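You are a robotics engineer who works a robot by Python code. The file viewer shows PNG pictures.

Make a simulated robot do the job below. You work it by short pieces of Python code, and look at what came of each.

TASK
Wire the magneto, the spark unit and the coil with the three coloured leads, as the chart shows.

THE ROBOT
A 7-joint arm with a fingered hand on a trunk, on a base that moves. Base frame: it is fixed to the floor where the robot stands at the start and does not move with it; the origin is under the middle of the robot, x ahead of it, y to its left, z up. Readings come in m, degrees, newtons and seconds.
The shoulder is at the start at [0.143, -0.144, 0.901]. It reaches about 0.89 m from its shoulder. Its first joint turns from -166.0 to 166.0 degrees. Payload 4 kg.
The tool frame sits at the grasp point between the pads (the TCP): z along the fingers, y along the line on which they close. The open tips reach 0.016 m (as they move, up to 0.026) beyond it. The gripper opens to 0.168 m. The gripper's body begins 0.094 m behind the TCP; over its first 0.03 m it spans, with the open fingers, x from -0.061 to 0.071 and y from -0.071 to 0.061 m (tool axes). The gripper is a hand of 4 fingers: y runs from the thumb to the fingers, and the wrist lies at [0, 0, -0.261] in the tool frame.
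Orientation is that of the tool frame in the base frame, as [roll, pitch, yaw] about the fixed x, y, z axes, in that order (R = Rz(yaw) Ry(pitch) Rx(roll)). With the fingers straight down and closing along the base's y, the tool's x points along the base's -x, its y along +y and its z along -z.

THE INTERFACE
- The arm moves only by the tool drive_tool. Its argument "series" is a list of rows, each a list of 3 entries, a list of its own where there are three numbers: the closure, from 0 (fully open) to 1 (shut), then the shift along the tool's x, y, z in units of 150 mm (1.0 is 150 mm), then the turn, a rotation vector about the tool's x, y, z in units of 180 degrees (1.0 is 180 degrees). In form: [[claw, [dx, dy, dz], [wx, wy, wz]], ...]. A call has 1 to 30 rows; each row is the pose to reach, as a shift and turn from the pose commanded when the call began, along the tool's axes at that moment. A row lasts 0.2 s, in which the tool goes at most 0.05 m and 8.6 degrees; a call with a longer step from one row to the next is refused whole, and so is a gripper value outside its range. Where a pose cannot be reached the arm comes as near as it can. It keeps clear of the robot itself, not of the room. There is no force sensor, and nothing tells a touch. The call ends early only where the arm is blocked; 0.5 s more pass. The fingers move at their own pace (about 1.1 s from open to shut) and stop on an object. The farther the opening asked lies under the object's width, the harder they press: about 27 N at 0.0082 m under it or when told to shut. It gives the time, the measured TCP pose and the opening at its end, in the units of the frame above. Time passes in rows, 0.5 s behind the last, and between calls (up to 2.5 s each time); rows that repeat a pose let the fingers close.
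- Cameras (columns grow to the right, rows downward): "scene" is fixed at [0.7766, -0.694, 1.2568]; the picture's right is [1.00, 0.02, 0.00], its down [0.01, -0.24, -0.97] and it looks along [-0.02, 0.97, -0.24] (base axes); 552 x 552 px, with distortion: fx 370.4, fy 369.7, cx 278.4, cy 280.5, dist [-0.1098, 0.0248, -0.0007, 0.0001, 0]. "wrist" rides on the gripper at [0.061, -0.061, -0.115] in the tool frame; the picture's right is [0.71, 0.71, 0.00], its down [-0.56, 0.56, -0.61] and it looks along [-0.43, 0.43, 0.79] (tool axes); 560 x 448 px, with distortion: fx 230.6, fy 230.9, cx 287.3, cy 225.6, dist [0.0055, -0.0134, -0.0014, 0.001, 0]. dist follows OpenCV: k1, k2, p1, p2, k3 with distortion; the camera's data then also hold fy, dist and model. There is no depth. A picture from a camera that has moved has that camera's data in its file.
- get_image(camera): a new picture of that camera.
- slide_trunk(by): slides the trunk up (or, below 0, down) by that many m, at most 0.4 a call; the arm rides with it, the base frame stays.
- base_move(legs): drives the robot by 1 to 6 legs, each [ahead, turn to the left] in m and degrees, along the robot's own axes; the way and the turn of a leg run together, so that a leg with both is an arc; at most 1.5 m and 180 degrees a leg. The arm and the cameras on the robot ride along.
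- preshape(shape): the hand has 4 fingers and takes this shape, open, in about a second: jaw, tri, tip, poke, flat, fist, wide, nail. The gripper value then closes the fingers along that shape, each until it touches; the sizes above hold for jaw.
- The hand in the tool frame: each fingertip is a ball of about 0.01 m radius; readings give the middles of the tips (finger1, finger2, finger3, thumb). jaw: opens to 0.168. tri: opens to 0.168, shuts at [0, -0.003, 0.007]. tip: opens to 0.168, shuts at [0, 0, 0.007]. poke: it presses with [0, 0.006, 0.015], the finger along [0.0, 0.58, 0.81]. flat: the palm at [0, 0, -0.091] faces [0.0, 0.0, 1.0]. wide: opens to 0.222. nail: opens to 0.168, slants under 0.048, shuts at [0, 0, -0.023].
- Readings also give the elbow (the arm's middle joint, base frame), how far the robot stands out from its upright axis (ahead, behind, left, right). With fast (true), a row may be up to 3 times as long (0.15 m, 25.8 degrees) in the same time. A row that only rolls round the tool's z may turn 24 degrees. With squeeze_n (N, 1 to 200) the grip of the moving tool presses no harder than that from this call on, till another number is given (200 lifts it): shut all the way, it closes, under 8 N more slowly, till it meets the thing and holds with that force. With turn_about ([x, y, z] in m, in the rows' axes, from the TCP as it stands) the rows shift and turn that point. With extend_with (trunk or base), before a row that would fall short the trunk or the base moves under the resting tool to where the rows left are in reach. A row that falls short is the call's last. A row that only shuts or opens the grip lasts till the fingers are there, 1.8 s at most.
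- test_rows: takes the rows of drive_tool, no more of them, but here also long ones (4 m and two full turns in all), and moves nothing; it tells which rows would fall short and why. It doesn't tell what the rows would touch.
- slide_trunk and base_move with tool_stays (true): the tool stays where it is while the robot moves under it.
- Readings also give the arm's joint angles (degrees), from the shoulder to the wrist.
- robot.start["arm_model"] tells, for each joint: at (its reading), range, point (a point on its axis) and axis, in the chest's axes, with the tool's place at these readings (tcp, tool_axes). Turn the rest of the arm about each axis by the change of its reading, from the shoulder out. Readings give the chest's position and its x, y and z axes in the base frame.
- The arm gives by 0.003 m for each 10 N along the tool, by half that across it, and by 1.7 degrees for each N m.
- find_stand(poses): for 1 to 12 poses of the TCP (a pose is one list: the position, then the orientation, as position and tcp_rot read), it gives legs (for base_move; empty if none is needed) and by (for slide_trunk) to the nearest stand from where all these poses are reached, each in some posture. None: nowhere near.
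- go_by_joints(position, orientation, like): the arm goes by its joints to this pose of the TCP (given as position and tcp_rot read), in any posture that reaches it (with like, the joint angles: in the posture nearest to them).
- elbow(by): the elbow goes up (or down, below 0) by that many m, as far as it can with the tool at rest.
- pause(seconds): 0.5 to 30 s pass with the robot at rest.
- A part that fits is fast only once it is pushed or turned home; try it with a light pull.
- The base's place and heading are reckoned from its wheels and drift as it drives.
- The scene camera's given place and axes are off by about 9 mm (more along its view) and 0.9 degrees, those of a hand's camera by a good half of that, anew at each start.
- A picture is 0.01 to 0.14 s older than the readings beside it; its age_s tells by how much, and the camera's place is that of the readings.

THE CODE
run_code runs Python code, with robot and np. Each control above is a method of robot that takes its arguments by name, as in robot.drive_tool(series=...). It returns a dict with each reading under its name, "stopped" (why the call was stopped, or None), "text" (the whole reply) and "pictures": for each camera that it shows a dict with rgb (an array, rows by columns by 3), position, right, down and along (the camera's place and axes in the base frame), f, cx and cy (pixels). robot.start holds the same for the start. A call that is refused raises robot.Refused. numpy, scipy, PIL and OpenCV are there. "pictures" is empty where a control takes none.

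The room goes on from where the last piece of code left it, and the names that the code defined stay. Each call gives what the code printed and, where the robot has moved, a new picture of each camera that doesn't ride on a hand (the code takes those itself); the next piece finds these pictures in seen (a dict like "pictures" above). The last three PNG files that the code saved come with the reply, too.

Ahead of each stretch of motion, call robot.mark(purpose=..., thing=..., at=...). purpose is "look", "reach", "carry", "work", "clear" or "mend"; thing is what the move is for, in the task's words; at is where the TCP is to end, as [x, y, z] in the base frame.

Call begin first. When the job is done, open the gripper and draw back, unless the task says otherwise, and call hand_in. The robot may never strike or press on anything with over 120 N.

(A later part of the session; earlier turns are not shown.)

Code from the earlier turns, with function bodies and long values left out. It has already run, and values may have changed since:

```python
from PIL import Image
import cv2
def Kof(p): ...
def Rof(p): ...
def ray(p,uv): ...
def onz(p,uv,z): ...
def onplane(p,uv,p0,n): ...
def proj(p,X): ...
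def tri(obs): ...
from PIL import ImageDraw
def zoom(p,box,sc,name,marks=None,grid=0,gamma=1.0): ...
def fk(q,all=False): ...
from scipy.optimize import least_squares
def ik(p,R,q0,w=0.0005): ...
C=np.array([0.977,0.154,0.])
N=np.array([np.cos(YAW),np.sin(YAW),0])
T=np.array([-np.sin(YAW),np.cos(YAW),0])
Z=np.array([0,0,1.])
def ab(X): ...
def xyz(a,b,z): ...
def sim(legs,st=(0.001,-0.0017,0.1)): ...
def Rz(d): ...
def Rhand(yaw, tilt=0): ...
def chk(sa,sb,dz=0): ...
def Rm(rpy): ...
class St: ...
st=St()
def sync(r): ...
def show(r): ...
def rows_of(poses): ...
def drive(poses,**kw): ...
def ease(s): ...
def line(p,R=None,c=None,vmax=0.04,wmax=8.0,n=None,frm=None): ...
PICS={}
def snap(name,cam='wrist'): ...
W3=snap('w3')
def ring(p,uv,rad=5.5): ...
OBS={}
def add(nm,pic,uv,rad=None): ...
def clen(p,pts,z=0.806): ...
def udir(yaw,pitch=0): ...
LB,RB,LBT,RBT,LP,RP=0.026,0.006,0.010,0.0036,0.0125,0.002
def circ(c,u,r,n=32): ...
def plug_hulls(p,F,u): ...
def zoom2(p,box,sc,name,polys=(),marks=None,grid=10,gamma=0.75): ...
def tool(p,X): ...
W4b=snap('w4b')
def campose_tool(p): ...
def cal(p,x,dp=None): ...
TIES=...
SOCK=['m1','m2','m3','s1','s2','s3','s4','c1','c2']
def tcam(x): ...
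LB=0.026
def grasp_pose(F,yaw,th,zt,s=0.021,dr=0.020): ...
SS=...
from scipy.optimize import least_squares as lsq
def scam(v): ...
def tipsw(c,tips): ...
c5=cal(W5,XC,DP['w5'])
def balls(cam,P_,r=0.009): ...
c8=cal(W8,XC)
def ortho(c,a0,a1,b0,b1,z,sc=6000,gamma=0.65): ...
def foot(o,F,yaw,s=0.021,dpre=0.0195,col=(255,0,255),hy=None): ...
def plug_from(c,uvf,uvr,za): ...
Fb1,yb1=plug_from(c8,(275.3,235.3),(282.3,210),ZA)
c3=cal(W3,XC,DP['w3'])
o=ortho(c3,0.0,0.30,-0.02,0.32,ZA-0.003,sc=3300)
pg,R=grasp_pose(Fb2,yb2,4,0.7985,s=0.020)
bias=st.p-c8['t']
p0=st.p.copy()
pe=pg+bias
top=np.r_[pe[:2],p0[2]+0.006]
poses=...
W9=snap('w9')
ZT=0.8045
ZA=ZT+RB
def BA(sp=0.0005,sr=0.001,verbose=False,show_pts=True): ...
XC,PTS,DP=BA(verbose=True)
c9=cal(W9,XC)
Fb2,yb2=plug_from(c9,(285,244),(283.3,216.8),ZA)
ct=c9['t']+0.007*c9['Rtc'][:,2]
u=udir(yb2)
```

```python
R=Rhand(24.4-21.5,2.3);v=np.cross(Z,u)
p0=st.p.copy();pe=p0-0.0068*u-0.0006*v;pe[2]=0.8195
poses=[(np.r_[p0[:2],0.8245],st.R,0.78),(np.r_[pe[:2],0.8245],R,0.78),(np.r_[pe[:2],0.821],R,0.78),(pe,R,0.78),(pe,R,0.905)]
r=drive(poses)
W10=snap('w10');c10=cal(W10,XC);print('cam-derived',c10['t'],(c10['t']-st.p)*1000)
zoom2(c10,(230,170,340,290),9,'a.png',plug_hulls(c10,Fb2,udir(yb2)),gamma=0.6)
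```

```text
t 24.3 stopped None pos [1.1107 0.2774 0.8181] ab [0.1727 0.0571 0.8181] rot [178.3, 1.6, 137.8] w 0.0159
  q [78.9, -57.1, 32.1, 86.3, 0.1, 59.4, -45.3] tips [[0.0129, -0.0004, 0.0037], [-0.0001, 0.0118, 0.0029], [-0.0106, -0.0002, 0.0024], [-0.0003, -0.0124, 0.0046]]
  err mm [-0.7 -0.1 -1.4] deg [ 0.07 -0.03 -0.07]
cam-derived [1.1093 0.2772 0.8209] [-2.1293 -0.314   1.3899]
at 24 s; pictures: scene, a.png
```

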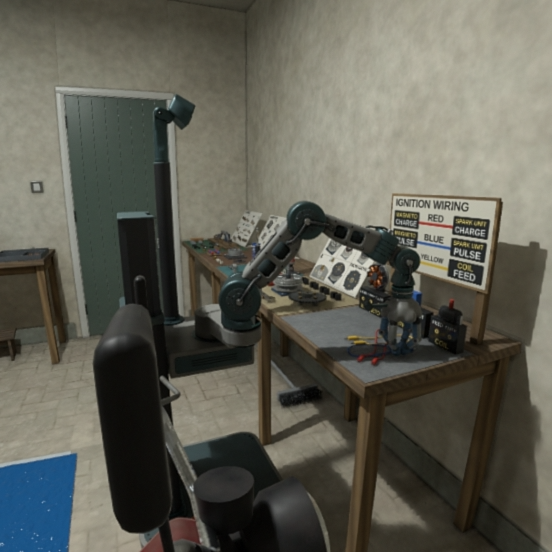

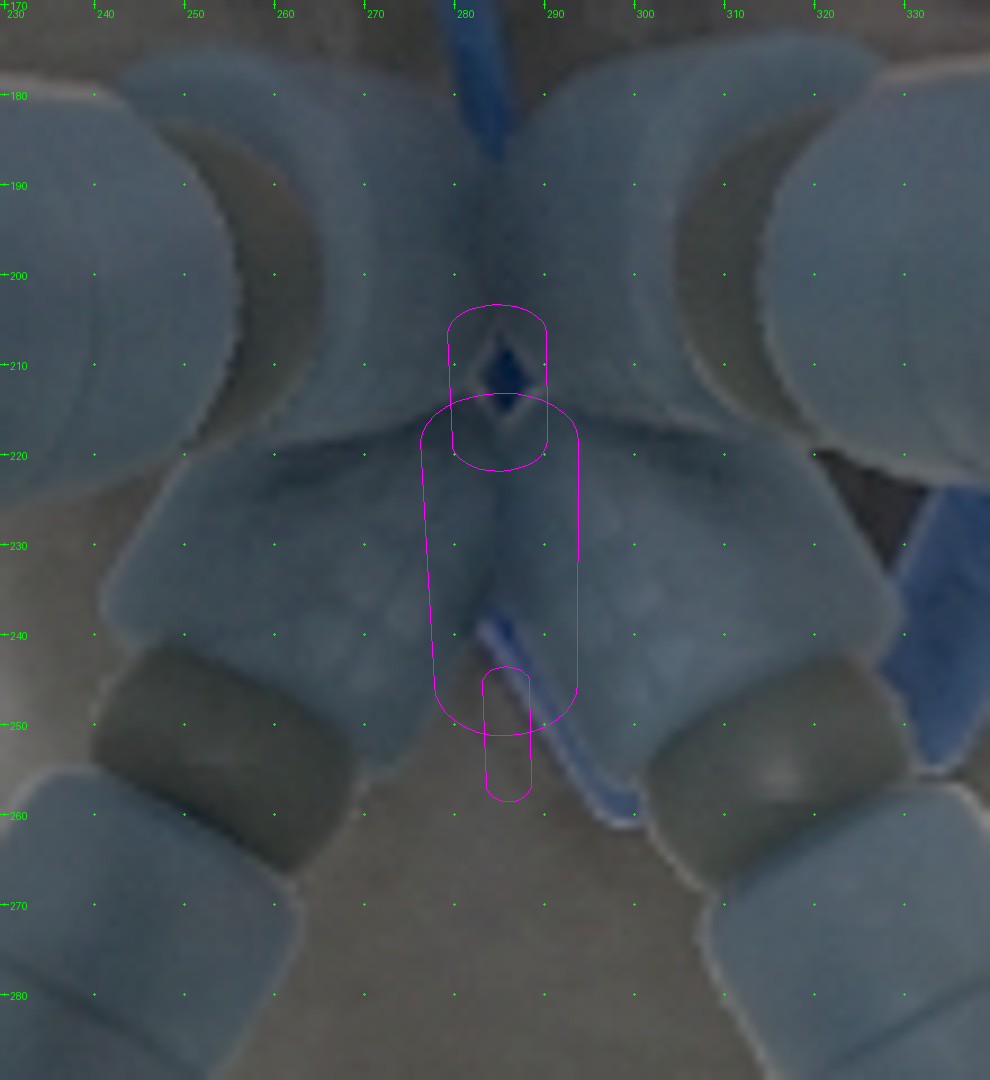

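```python
robot.mark(purpose='mend',thing='blue lead, first plug',at=(st.p+0.03*Z).tolist())
p0=st.p.copy()
r=drive([(p0+0.006*Z,R,0.905),(p0+0.018*Z,R,0.905),(p0+0.028*Z,R,0.7),(p0+0.03*Z,R,0.7),(p0+0.03*Z,R,0.7)])
W11=snap('w11');c11=cal(W11,XC);print('cam-derived',c11['t'],(c11['t']-st.p)*1000)
zoom(c11,(220,150,360,280),7,'a.png',grid=10,gamma=0.6)
o=ortho(c11,0.10,0.26,0.0,0.17,ZA-0.003);o[0].save('b.png')
```

```text
t 25.8 stopped None pos [1.108  0.2769 0.8495] ab [0.1701 0.0578 0.8495] rot [178.3, 1.7, 137.8] w 0.0494
  q [80.2, -58.7, 30.5, 82.7, 0.2, 64.5, -45.0] tips [[0.0346, -0.0008, 0.0075], [0.0, 0.0349, 0.0081], [-0.0353, 0.0, 0.0071], [0.0, -0.0349, 0.0067]]
  err mm [-3.4 -0.6  0. ] deg [ 0.   -0.1  -0.07]
cam-derived [1.1101 0.2777 0.8494] [-1.3528  0.1956 -0.1472]
at 26 s; pictures: scene, a.png, b.png
```

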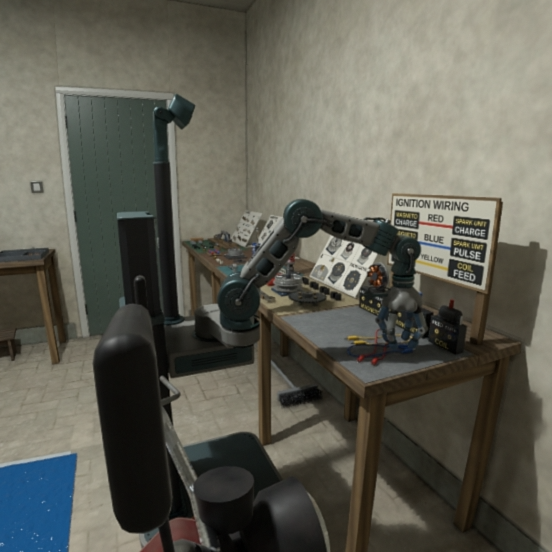

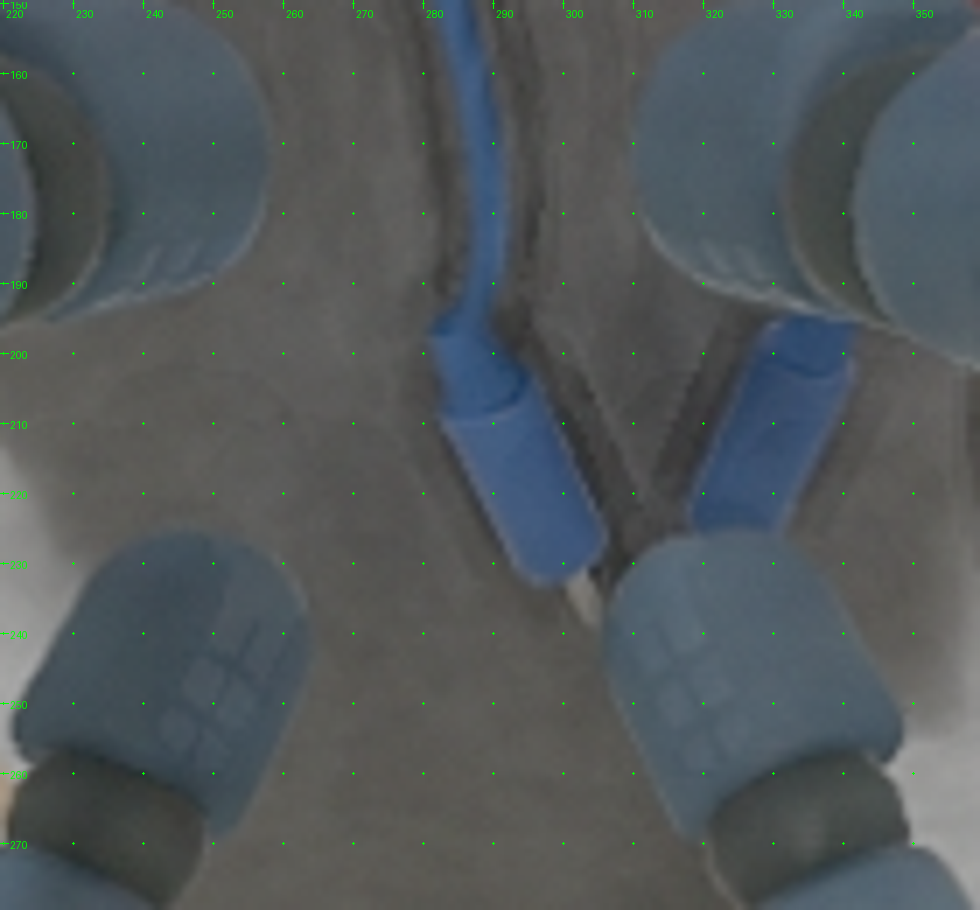

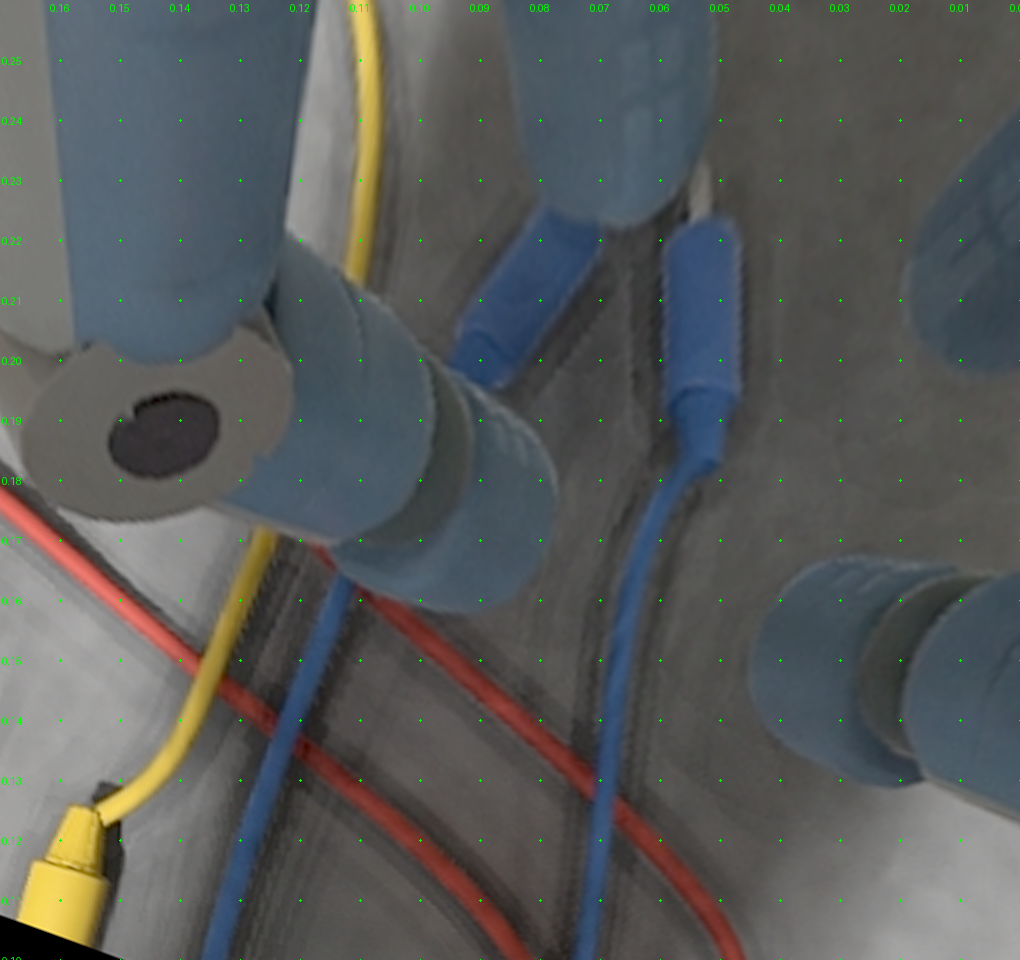

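```python
Fb2,yb2=plug_from(c11,(298.8,232.6),(289.3,209.3),ZA)
Fb1,yb1=plug_from(c11,(323.3,229.5),(334.3,204),ZA)
zoom2(c11,(265,175,355,250),11,'a.png',plug_hulls(c11,Fb2,udir(yb2))+plug_hulls(c11,Fb1,udir(yb1)),gamma=0.6)
o=ortho(c11,0.13,0.25,0.01,0.13,ZA-0.003,sc=8000);foot(o,Fb2,yb2,s=0.0195,dpre=0.0182,hy=yb2-6);foot(o,Fb1,yb1,dpre=1,col=(0,255,255));o[0].save('b.png')
```

```text
F [0.2158 0.053  0.8105] yaw -3.0 len 25.8
F [0.2197 0.0735 0.8105] yaw -34.1 len 26.6
at 26 s; pictures: a.png, b.png
```

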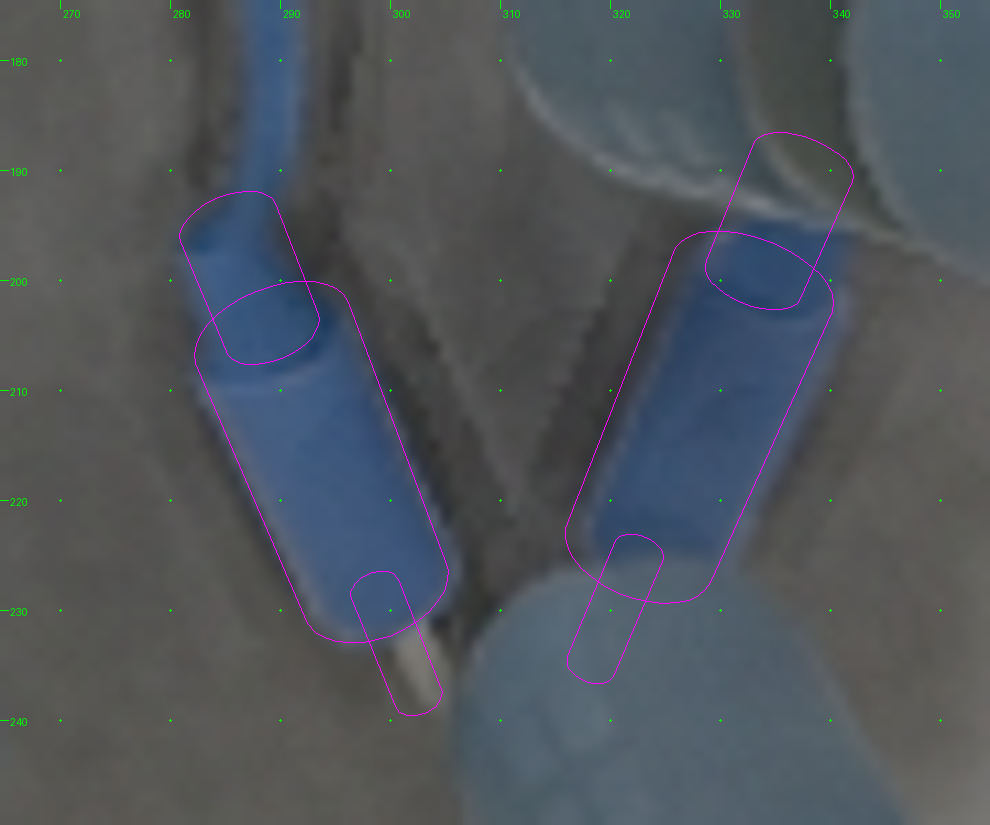

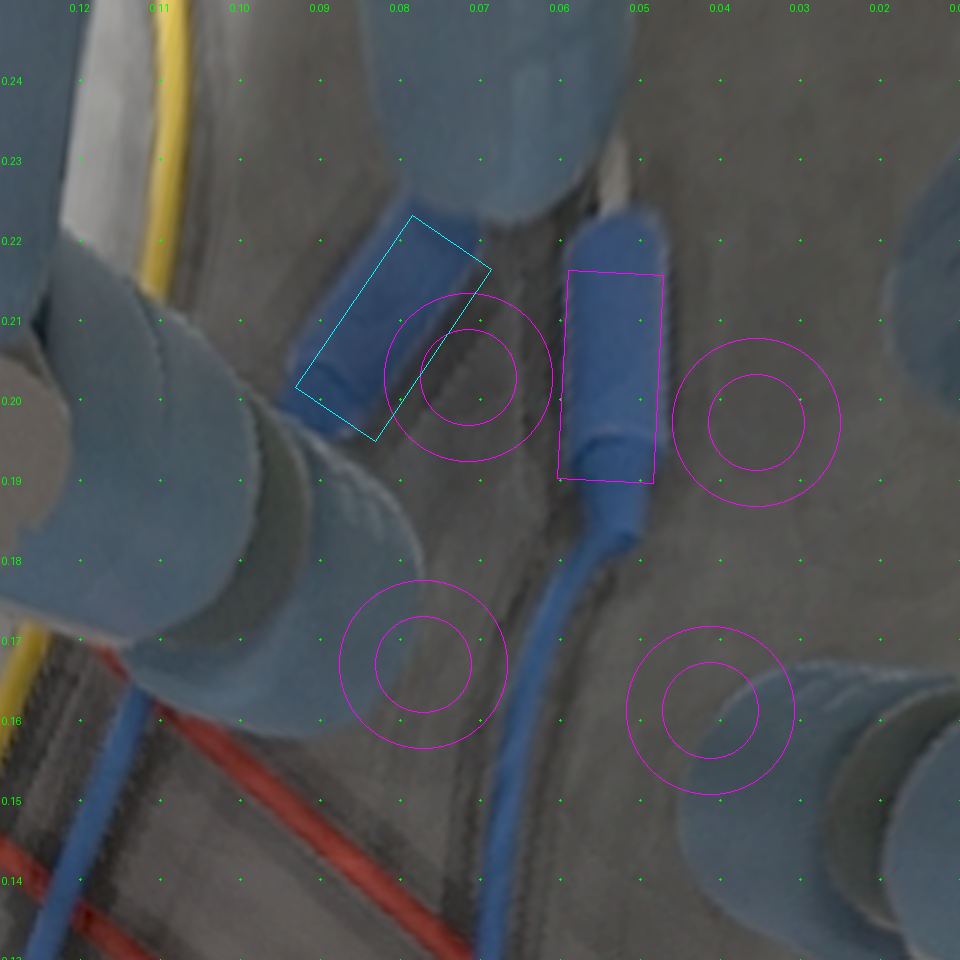

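```python
yb2=-1.0;Fb2=xyz(0.2160,0.0532,ZA)
hy=-6.0;R=Rhand(24.4+hy,2.3);hu=udir(hy)
ctr=Fb2-0.0185*udir(yb2)-0.0148*hu
pg=ctr-0.007*R[:,2];pg[2]=0.8203
bias=np.array([0.0018,0,0]);pe=pg+bias
robot.mark(purpose='reach',thing='blue lead, first plug',at=pg.tolist())
pb=pe-0.005*hu
poses=line(pb+0.017*Z,R,0.80,n=3)+[(pb+0.009*Z,R,0.80),(pb+0.003*Z,R,0.80),(pe-0.002*hu+0.001*Z,R,0.80),(pe,R,0.80)]
r=drive(poses)
W12=snap('w12');c12=cal(W12,XC);print('cam-derived',c12['t'],(c12['t']-pg)*1000)
zoom2(c12,(220,160,350,290),7.5,'a.png',plug_hulls(c12,Fb2,udir(yb2)),gamma=0.6)
```

```text
t 27.6 stopped None pos [1.1201 0.2798 0.8212] ab [0.1823 0.0554 0.8212] rot [178.5, 1.5, 153.2] w 0.0338
  q [79.5, -57.5, 34.8, 81.7, -1.2, 61.5, -59.8] tips [[0.0259, -0.0006, 0.006], [0.0003, 0.0254, 0.0066], [-0.0261, -0.0004, 0.0056], [0.0001, -0.026, 0.0065]]
  err mm [-2.1  0.2  0.9] deg [-0.06  0.17 -0.18]
cam-derived [1.1203 0.2814 0.8189] [-0.112   1.8505 -1.4248]
at 28 s; pictures: scene, a.png
```

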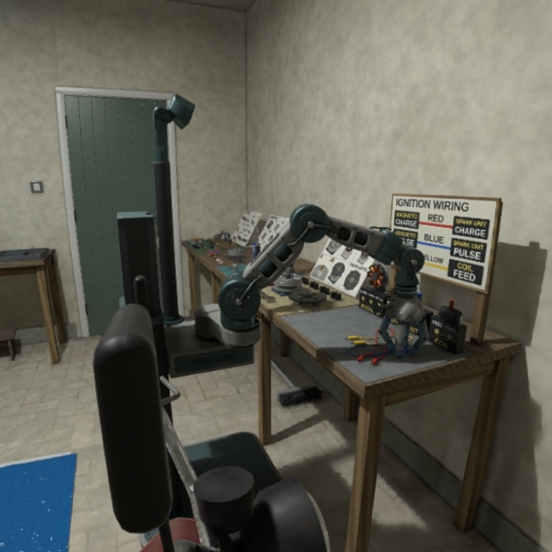

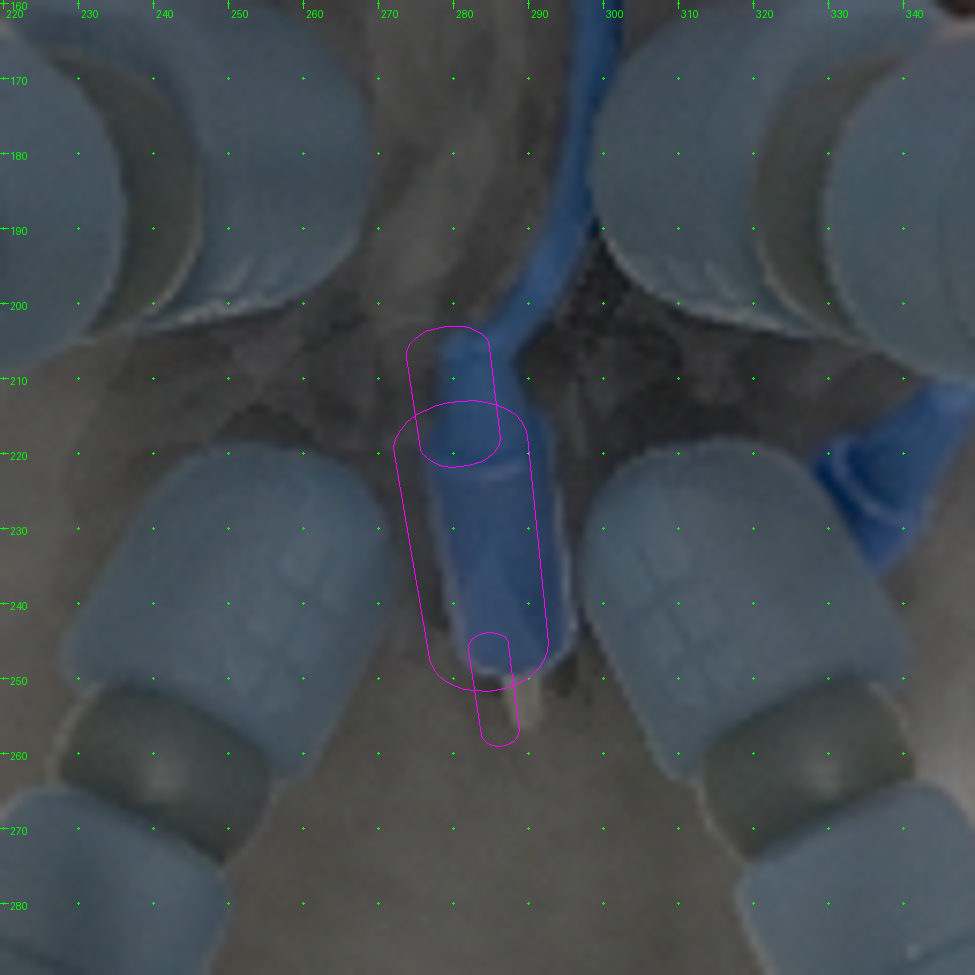

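```python
r=drive([(st.p,R,0.868)])
W13=snap('w13');c13=cal(W13,XC)
zoom(c13,(220,160,350,290),7.5,'a.png',grid=10,gamma=0.6)
```

```text
t 29.0 stopped None pos [1.1201 0.28   0.8214] ab [0.1824 0.0556 0.8214] rot [178.5, 1.6, 153.2] w 0.0229
  q [79.5, -57.5, 34.7, 81.7, -1.2, 61.4, -59.8] tips [[0.0086, 0.0001, 0.0013], [0.0003, 0.0143, 0.0041], [-0.0157, 0.0, 0.0033], [-0.0003, -0.0122, 0.002]]
  err mm [-2.1  0.4  1.1] deg [-0.1   0.08 -0.18]
at 29 s; pictures: scene, a.png
```

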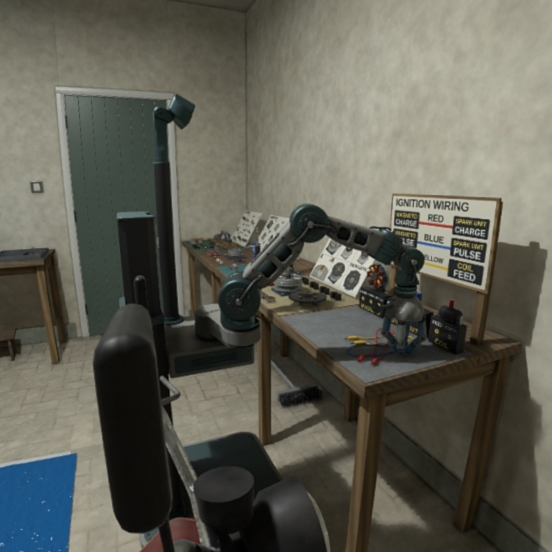

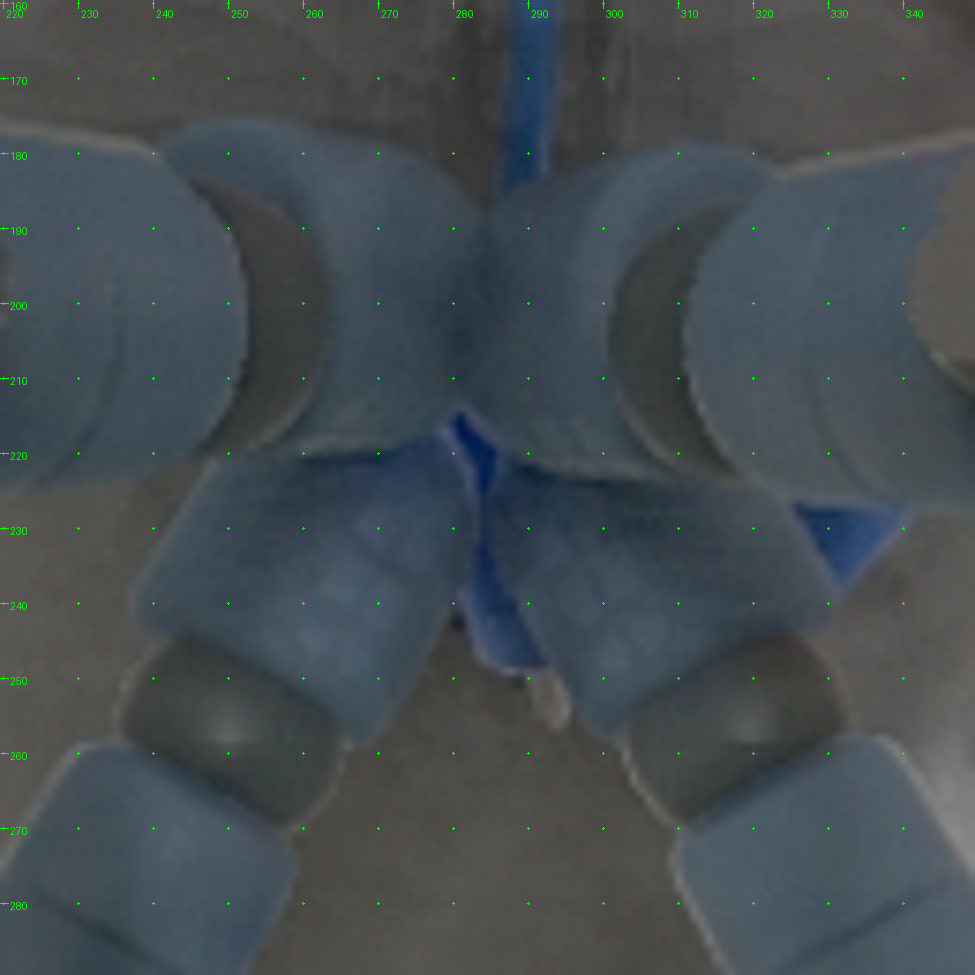

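```python
robot.mark(purpose='carry',thing='blue lead, first plug to spark unit PULSE',at=xyz(0.28,0.275,0.858).tolist())
p0=st.p.copy()
r=drive([(p0+0.004*Z,R,0.868),(p0+0.010*Z,R,0.868)])
W14=snap('w14');c14=cal(W14,XC)
zoom(c14,(220,160,350,290),7.5,'a.png',grid=10,gamma=0.6)
Sx=snap('s14','scene');zoom(Sx,(375,305,435,365),15,'c.png',grid=5,gamma=0.6)
```

```text
t 29.9 stopped None pos [1.121  0.2801 0.83  ] ab [0.1832 0.0554 0.83  ] rot [178.5, 1.5, 153.2] w 0.022
  q [79.0, -56.9, 33.9, 81.0, -1.3, 63.0, -59.9] tips [[0.021, 0.0, 0.007], [-0.0002, 0.0212, 0.0071], [-0.0208, -0.0003, 0.0077], [-0.0004, -0.0218, 0.0067]]
  err mm [-1.2  0.5 -0.3] deg [-0.06  0.17 -0.18]
at 30 s; pictures: scene, a.png, c.png
```

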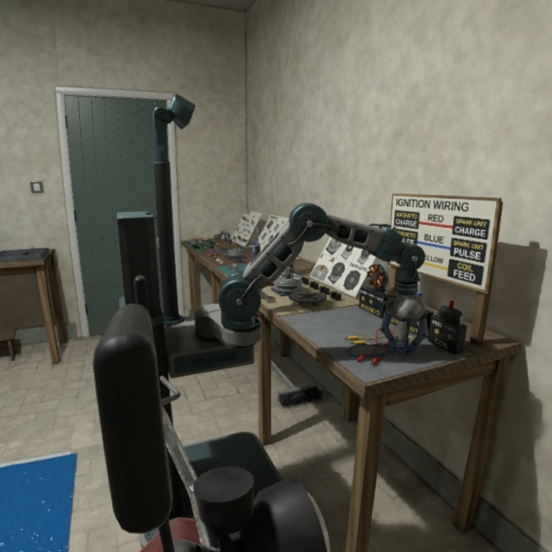

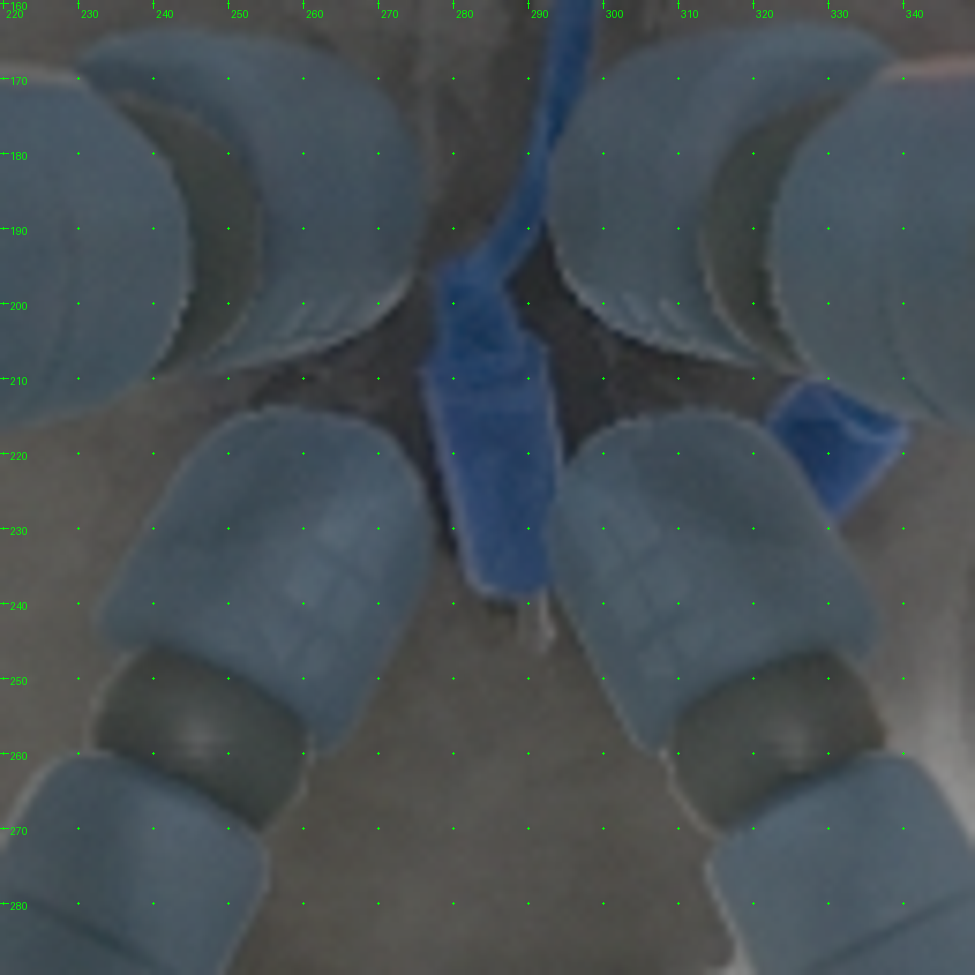

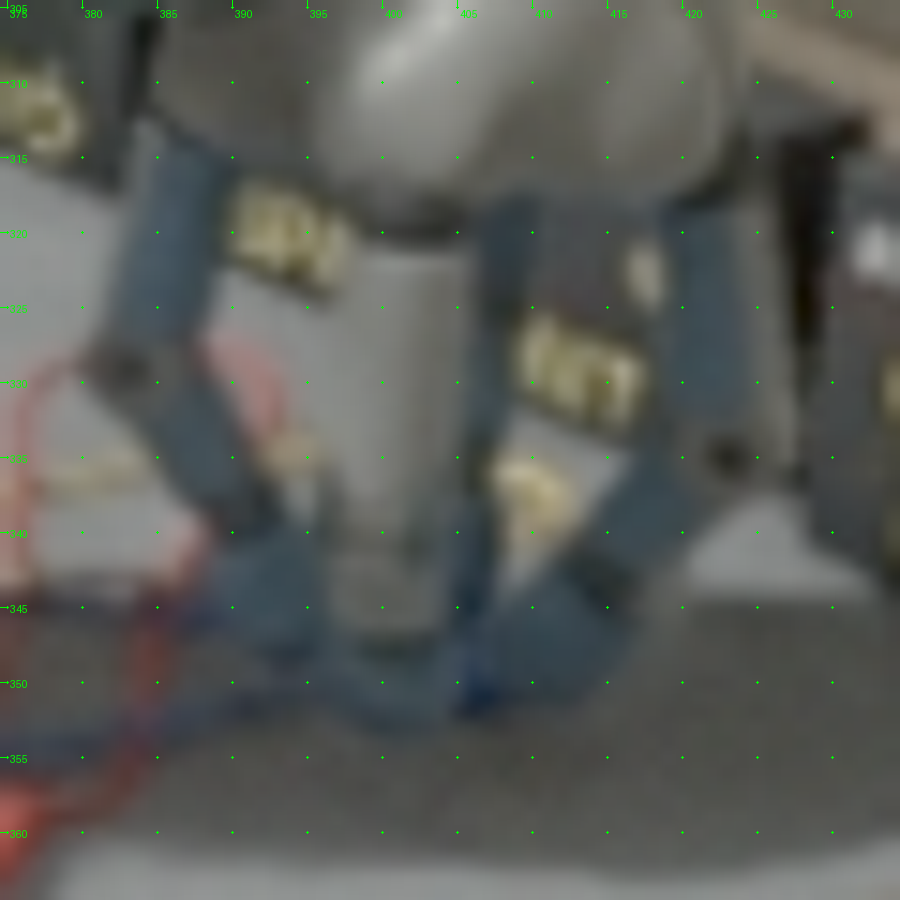

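```python
robot.mark(purpose='mend',thing='blue lead, first plug',at=pg.tolist())
pe=pg+bias-0.002*hu;pe[2]=0.8216
r=drive([(st.p,R,0.80),(pe+0.005*Z,R,0.80),(pe+0.001*Z,R,0.80),(pe,R,0.80),(pe,R,0.80),(pe,R,0.885)],squeeze_n=4)
W15=snap('w15');c15=cal(W15,XC)
zoom(c15,(220,160,350,290),7.5,'a.png',grid=10,gamma=0.6)
```

```text
t 32.2 stopped None pos [1.1195 0.2794 0.821 ] ab [0.1816 0.0553 0.821 ] rot [178.5, 1.5, 153.2] w 0.0206
  q [79.5, -57.4, 34.3, 82.3, -1.2, 61.4, -59.9] tips [[0.0156, -0.0002, 0.0039], [-0.0003, 0.0145, 0.0052], [-0.0154, -0.0001, 0.0052], [-0.0002, -0.0174, 0.0053]]
  err mm [-0.8  0.5 -0.6] deg [-0.06  0.17 -0.18]
at 32 s; pictures: scene, a.png
```

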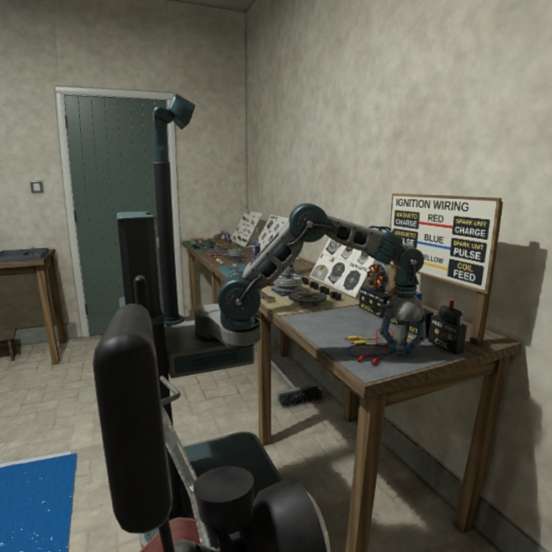

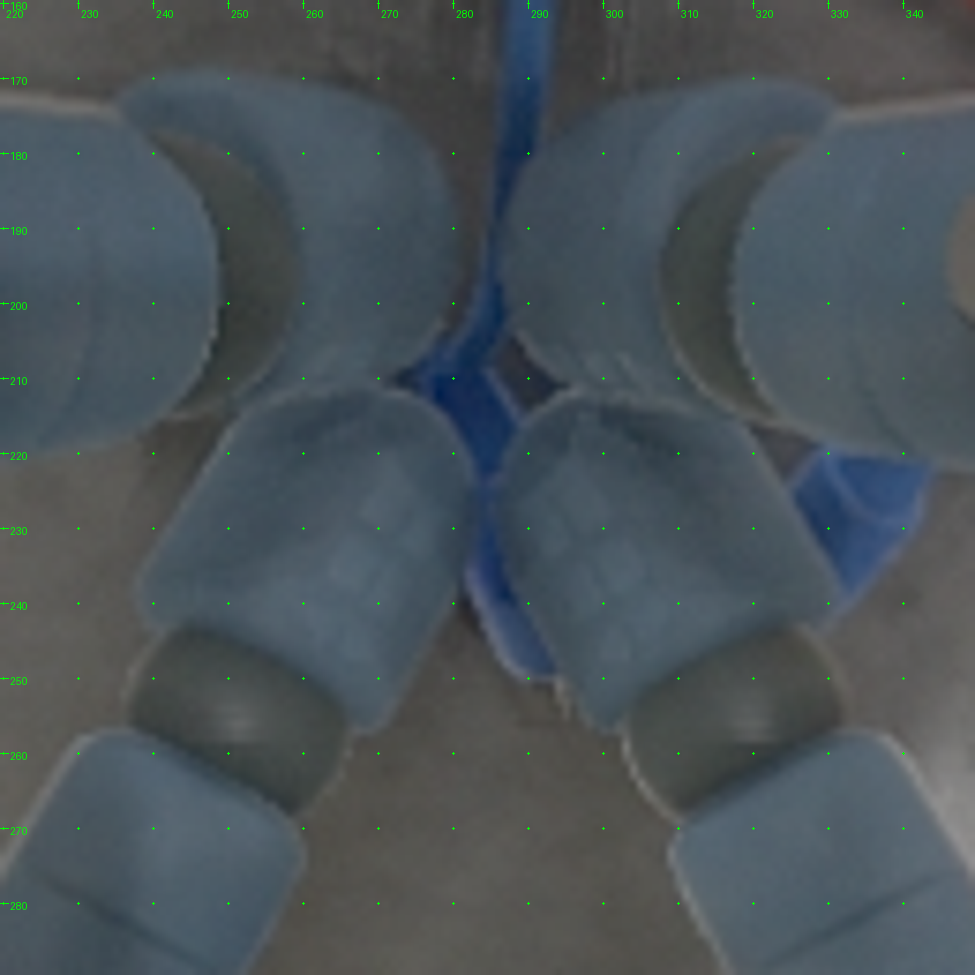

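```python
r=drive([(st.p,R,0.79)])
W16=snap('w16');c16=cal(W16,XC)
zoom(c16,(220,140,350,280),7.5,'a.png',grid=10,gamma=0.6)
def avg(cam,n=6):
    ps=[robot.get_image(camera=cam)['pictures'][cam] for i in range(n)]
    p=dict(ps[-1]);p['rgb']=np.mean([q['rgb'].astype(float) for q in ps],axis=0).round().astype(np.uint8);return p
S16=avg('scene');PICS['s16']=S16
s=lsq(lambda v:np.r_[np.concatenate([(proj(scam(v),PTS[k])[0]-SS[k])/0.2 for k in SS]),v[:3]/0.015,v[3:]/0.02],np.zeros(6),x_scale=0.01);SV=s.x;SC=scam(SV);print(SV)
tt=(c16['t']+np.array(r['position'])+st.p-bias)/3;print(tt,c16['t'])
tw=tt+np.array([[.0265,0,.007],[0,.0265,.007],[-.0265,0,.007],[0,-.0265,.007]])@R.T
zoom2(S16,(380,330,430,365),20,'b.png',balls(SC,tw,0.0095),grid=5,gamma=0.55)
zoom2(PICS['s4b'],(370,310,415,345),22,'c.png',balls(SC,tipsw(cal(W4b,XC,DP['w4b']),W4b['tips']),0.0095),grid=5,gamma=0.6)
```

```text
t 33.9 stopped None pos [1.1195 0.2793 0.8208] ab [0.1815 0.0552 0.8208] rot [178.5, 1.5, 153.2] w 0.0338
  q [79.5, -57.4, 34.3, 82.3, -1.2, 61.4, -59.9] tips [[0.0271, -0.0004, 0.0068], [-0.0001, 0.0276, 0.0067], [-0.0278, -0.0005, 0.007], [0.0003, -0.0271, 0.0067]]
  err mm [-0.8  0.4 -0.8] deg [-0.06  0.17 -0.18]
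[ 0.0005 -0.0022  0.0038 -0.004  -0.0078 -0.0031]
[1.1188 0.2789 0.8216] [1.1185 0.2784 0.8225]
at 34 s; pictures: scene, a.png, b.png, c.png
```

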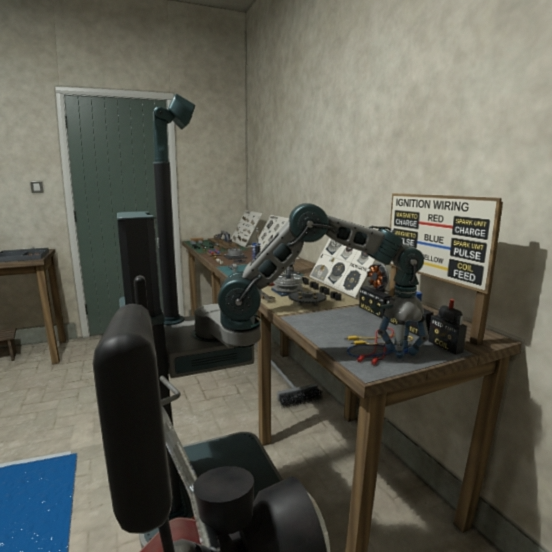

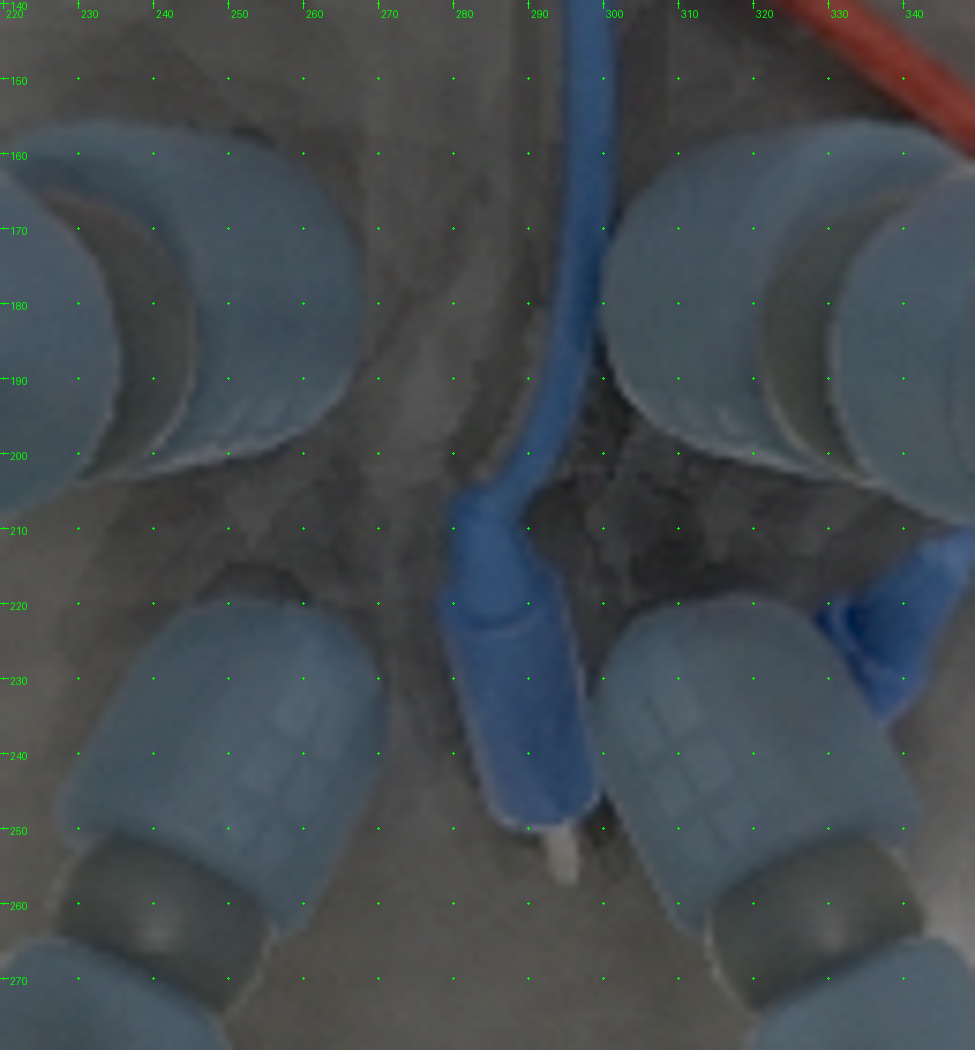

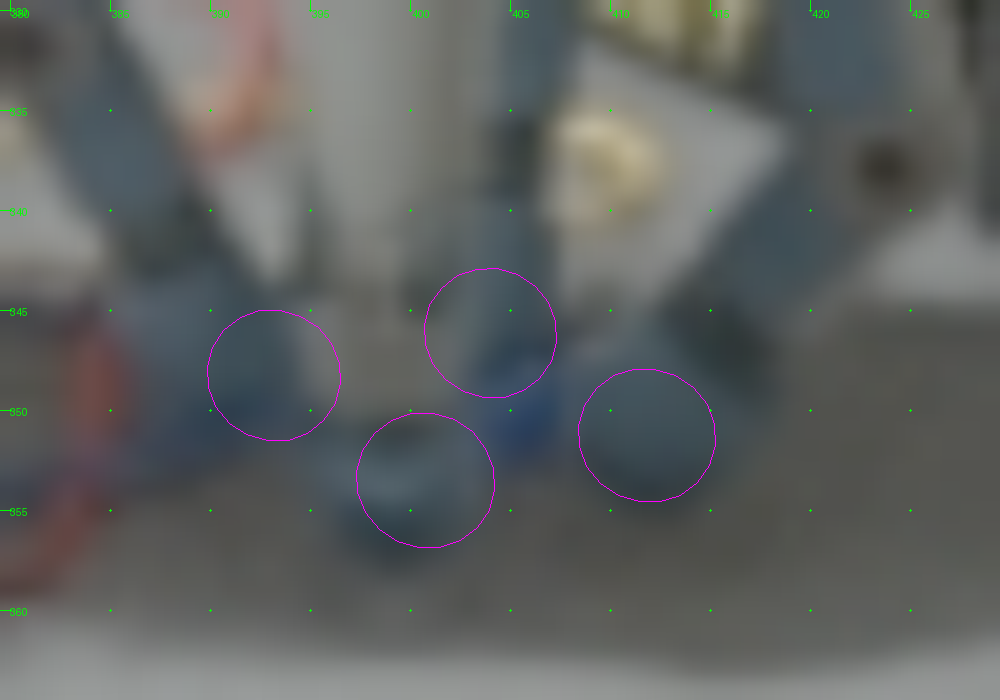

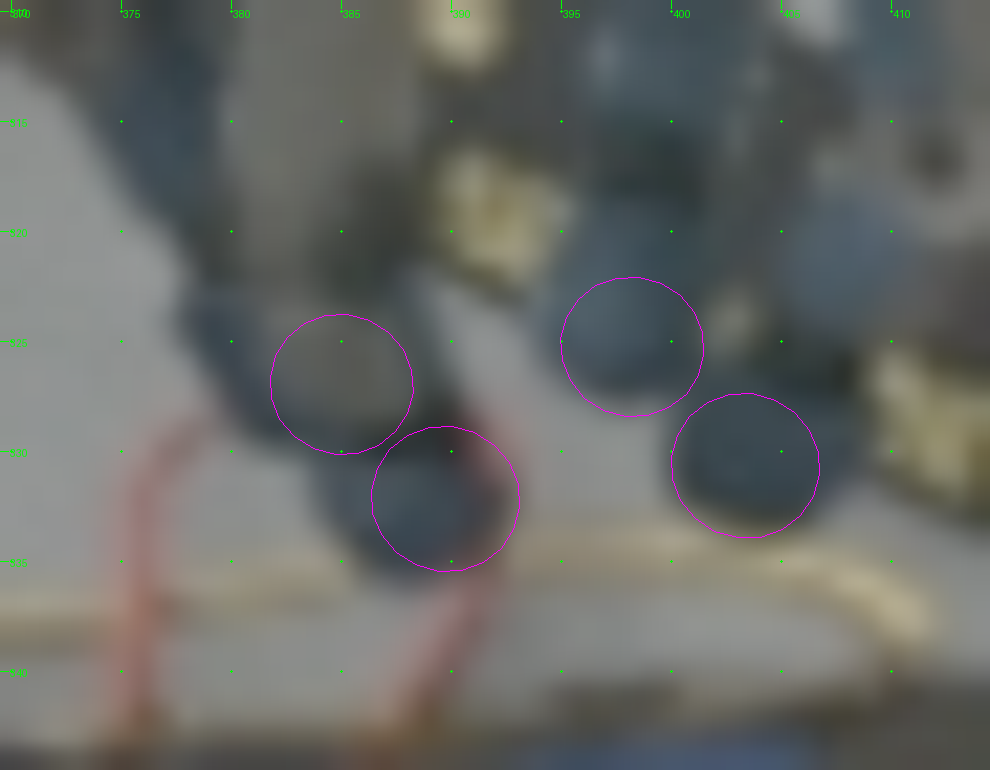

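```python
hv=np.cross(Z,hu)
R2=Rhand(24.4+hy,-3.0)
fr=st.p+0.007*R[:,2]+0.0015*hv   # centre of the tips
def at_tips(c,R): return c-0.007*R[:,2]
R1=Rhand(24.4+hy,-0.5)
poses=[(at_tips(fr+0.0005*Z,R1),R1,0.79),(at_tips(fr-0.001*Z,R2),R2,0.79),(at_tips(fr-0.004*Z,R2),R2,0.79),(at_tips(fr-0.006*Z,R2),R2,0.79),(at_tips(fr-0.006*Z,R2),R2,0.79)]
r=drive(poses);print(st.p)
W17=snap('w17');c17=cal(W17,XC);print(c17['t'])
zoom(c17,(220,140,350,280),7.5,'a.png',grid=10,gamma=0.6)
```

```text
t 35.0 stopped None pos [1.1183 0.28   0.8201] ab [0.1807 0.0564 0.8201] rot [-178.4, -1.7, 153.1] w 0.0347
  q [75.6, -54.0, 37.2, 77.9, 1.5, 67.3, -61.8] tips [[0.0271, -0.0004, 0.0068], [0.0005, 0.0267, 0.0063], [-0.0267, -0.0006, 0.0065], [0.0003, -0.0271, 0.0067]]
  err mm [-2.2 -0.6  4.5] deg [ 0.28 -0.61 -0.28]
[1.1205 0.2806 0.8156]
[1.1195 0.2812 0.8205]
at 35 s; pictures: scene, a.png
```

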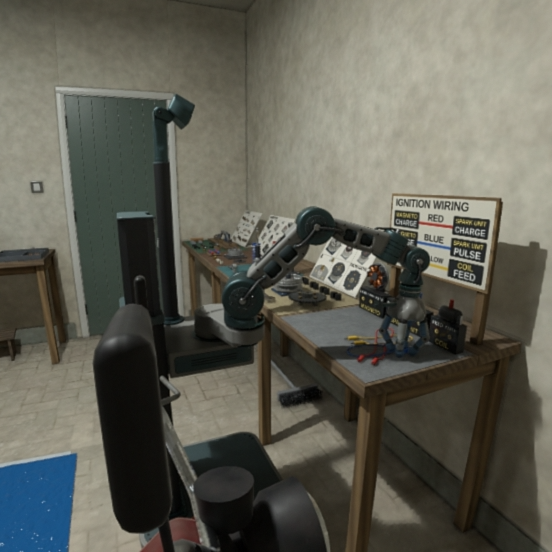

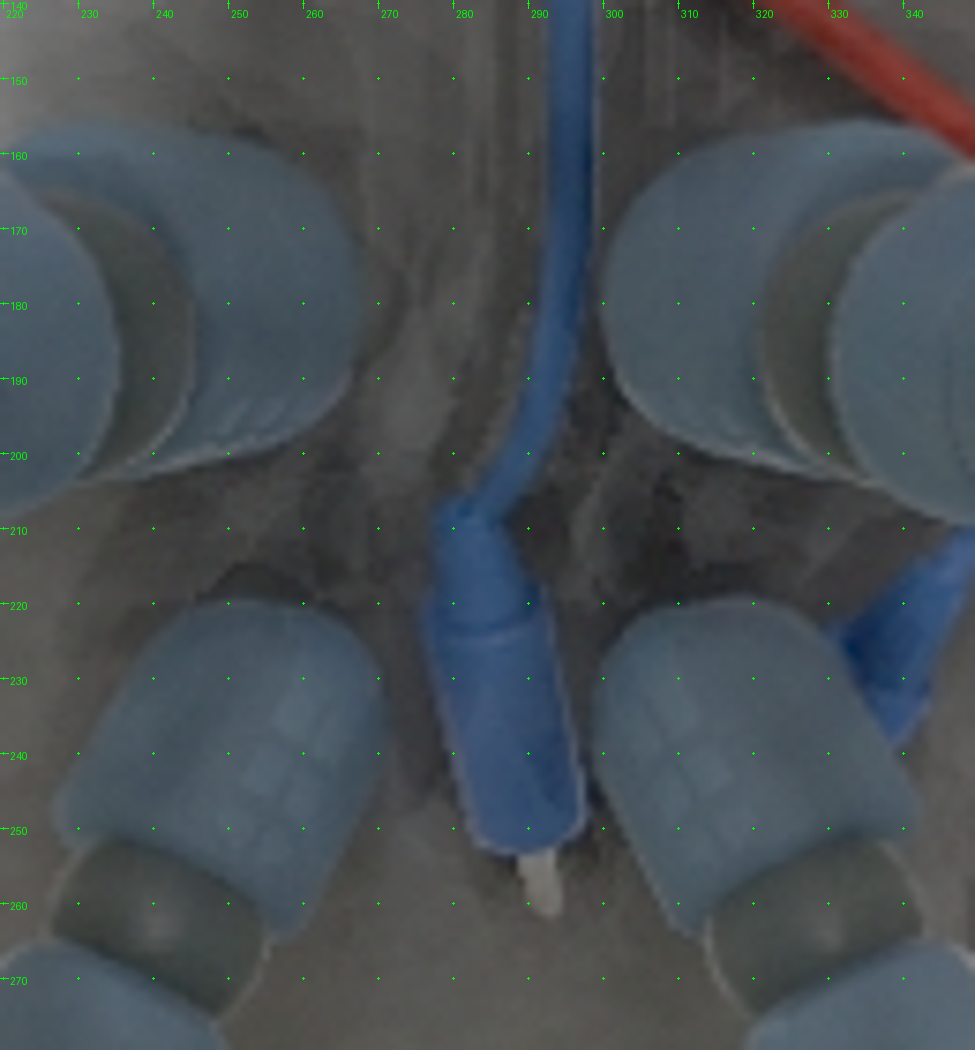

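```python
R=R2;pe=st.p.copy();pe[2]=0.8192
r=drive([(pe,R,0.79),(pe,R,0.885),(pe-0.001*Z,R,0.885),(pe-0.0015*Z,R,0.885)],squeeze_n=5)
W18=snap('w18');c18=cal(W18,XC);print(c18['t'])
zoom(c18,(220,140,350,280),7.5,'a.png',grid=10,gamma=0.6)
```

```text
t 36.7 stopped None pos [1.1181 0.2802 0.8201] ab [0.1806 0.0566 0.8201] rot [-178.2, -2.0, 153.3] w 0.0183
  q [75.4, -53.8, 37.2, 77.8, 1.5, 67.5, -61.9] tips [[0.0198, -0.0002, 0.0066], [0.0002, 0.0189, 0.0069], [-0.0187, 0.0003, 0.0074], [0.0001, -0.0193, 0.0073]]
  err mm [-2.4 -0.4  2.4] deg [ 0.23 -0.25 -0.07]
[1.1188 0.2802 0.8206]
at 37 s; pictures: scene, a.png
```

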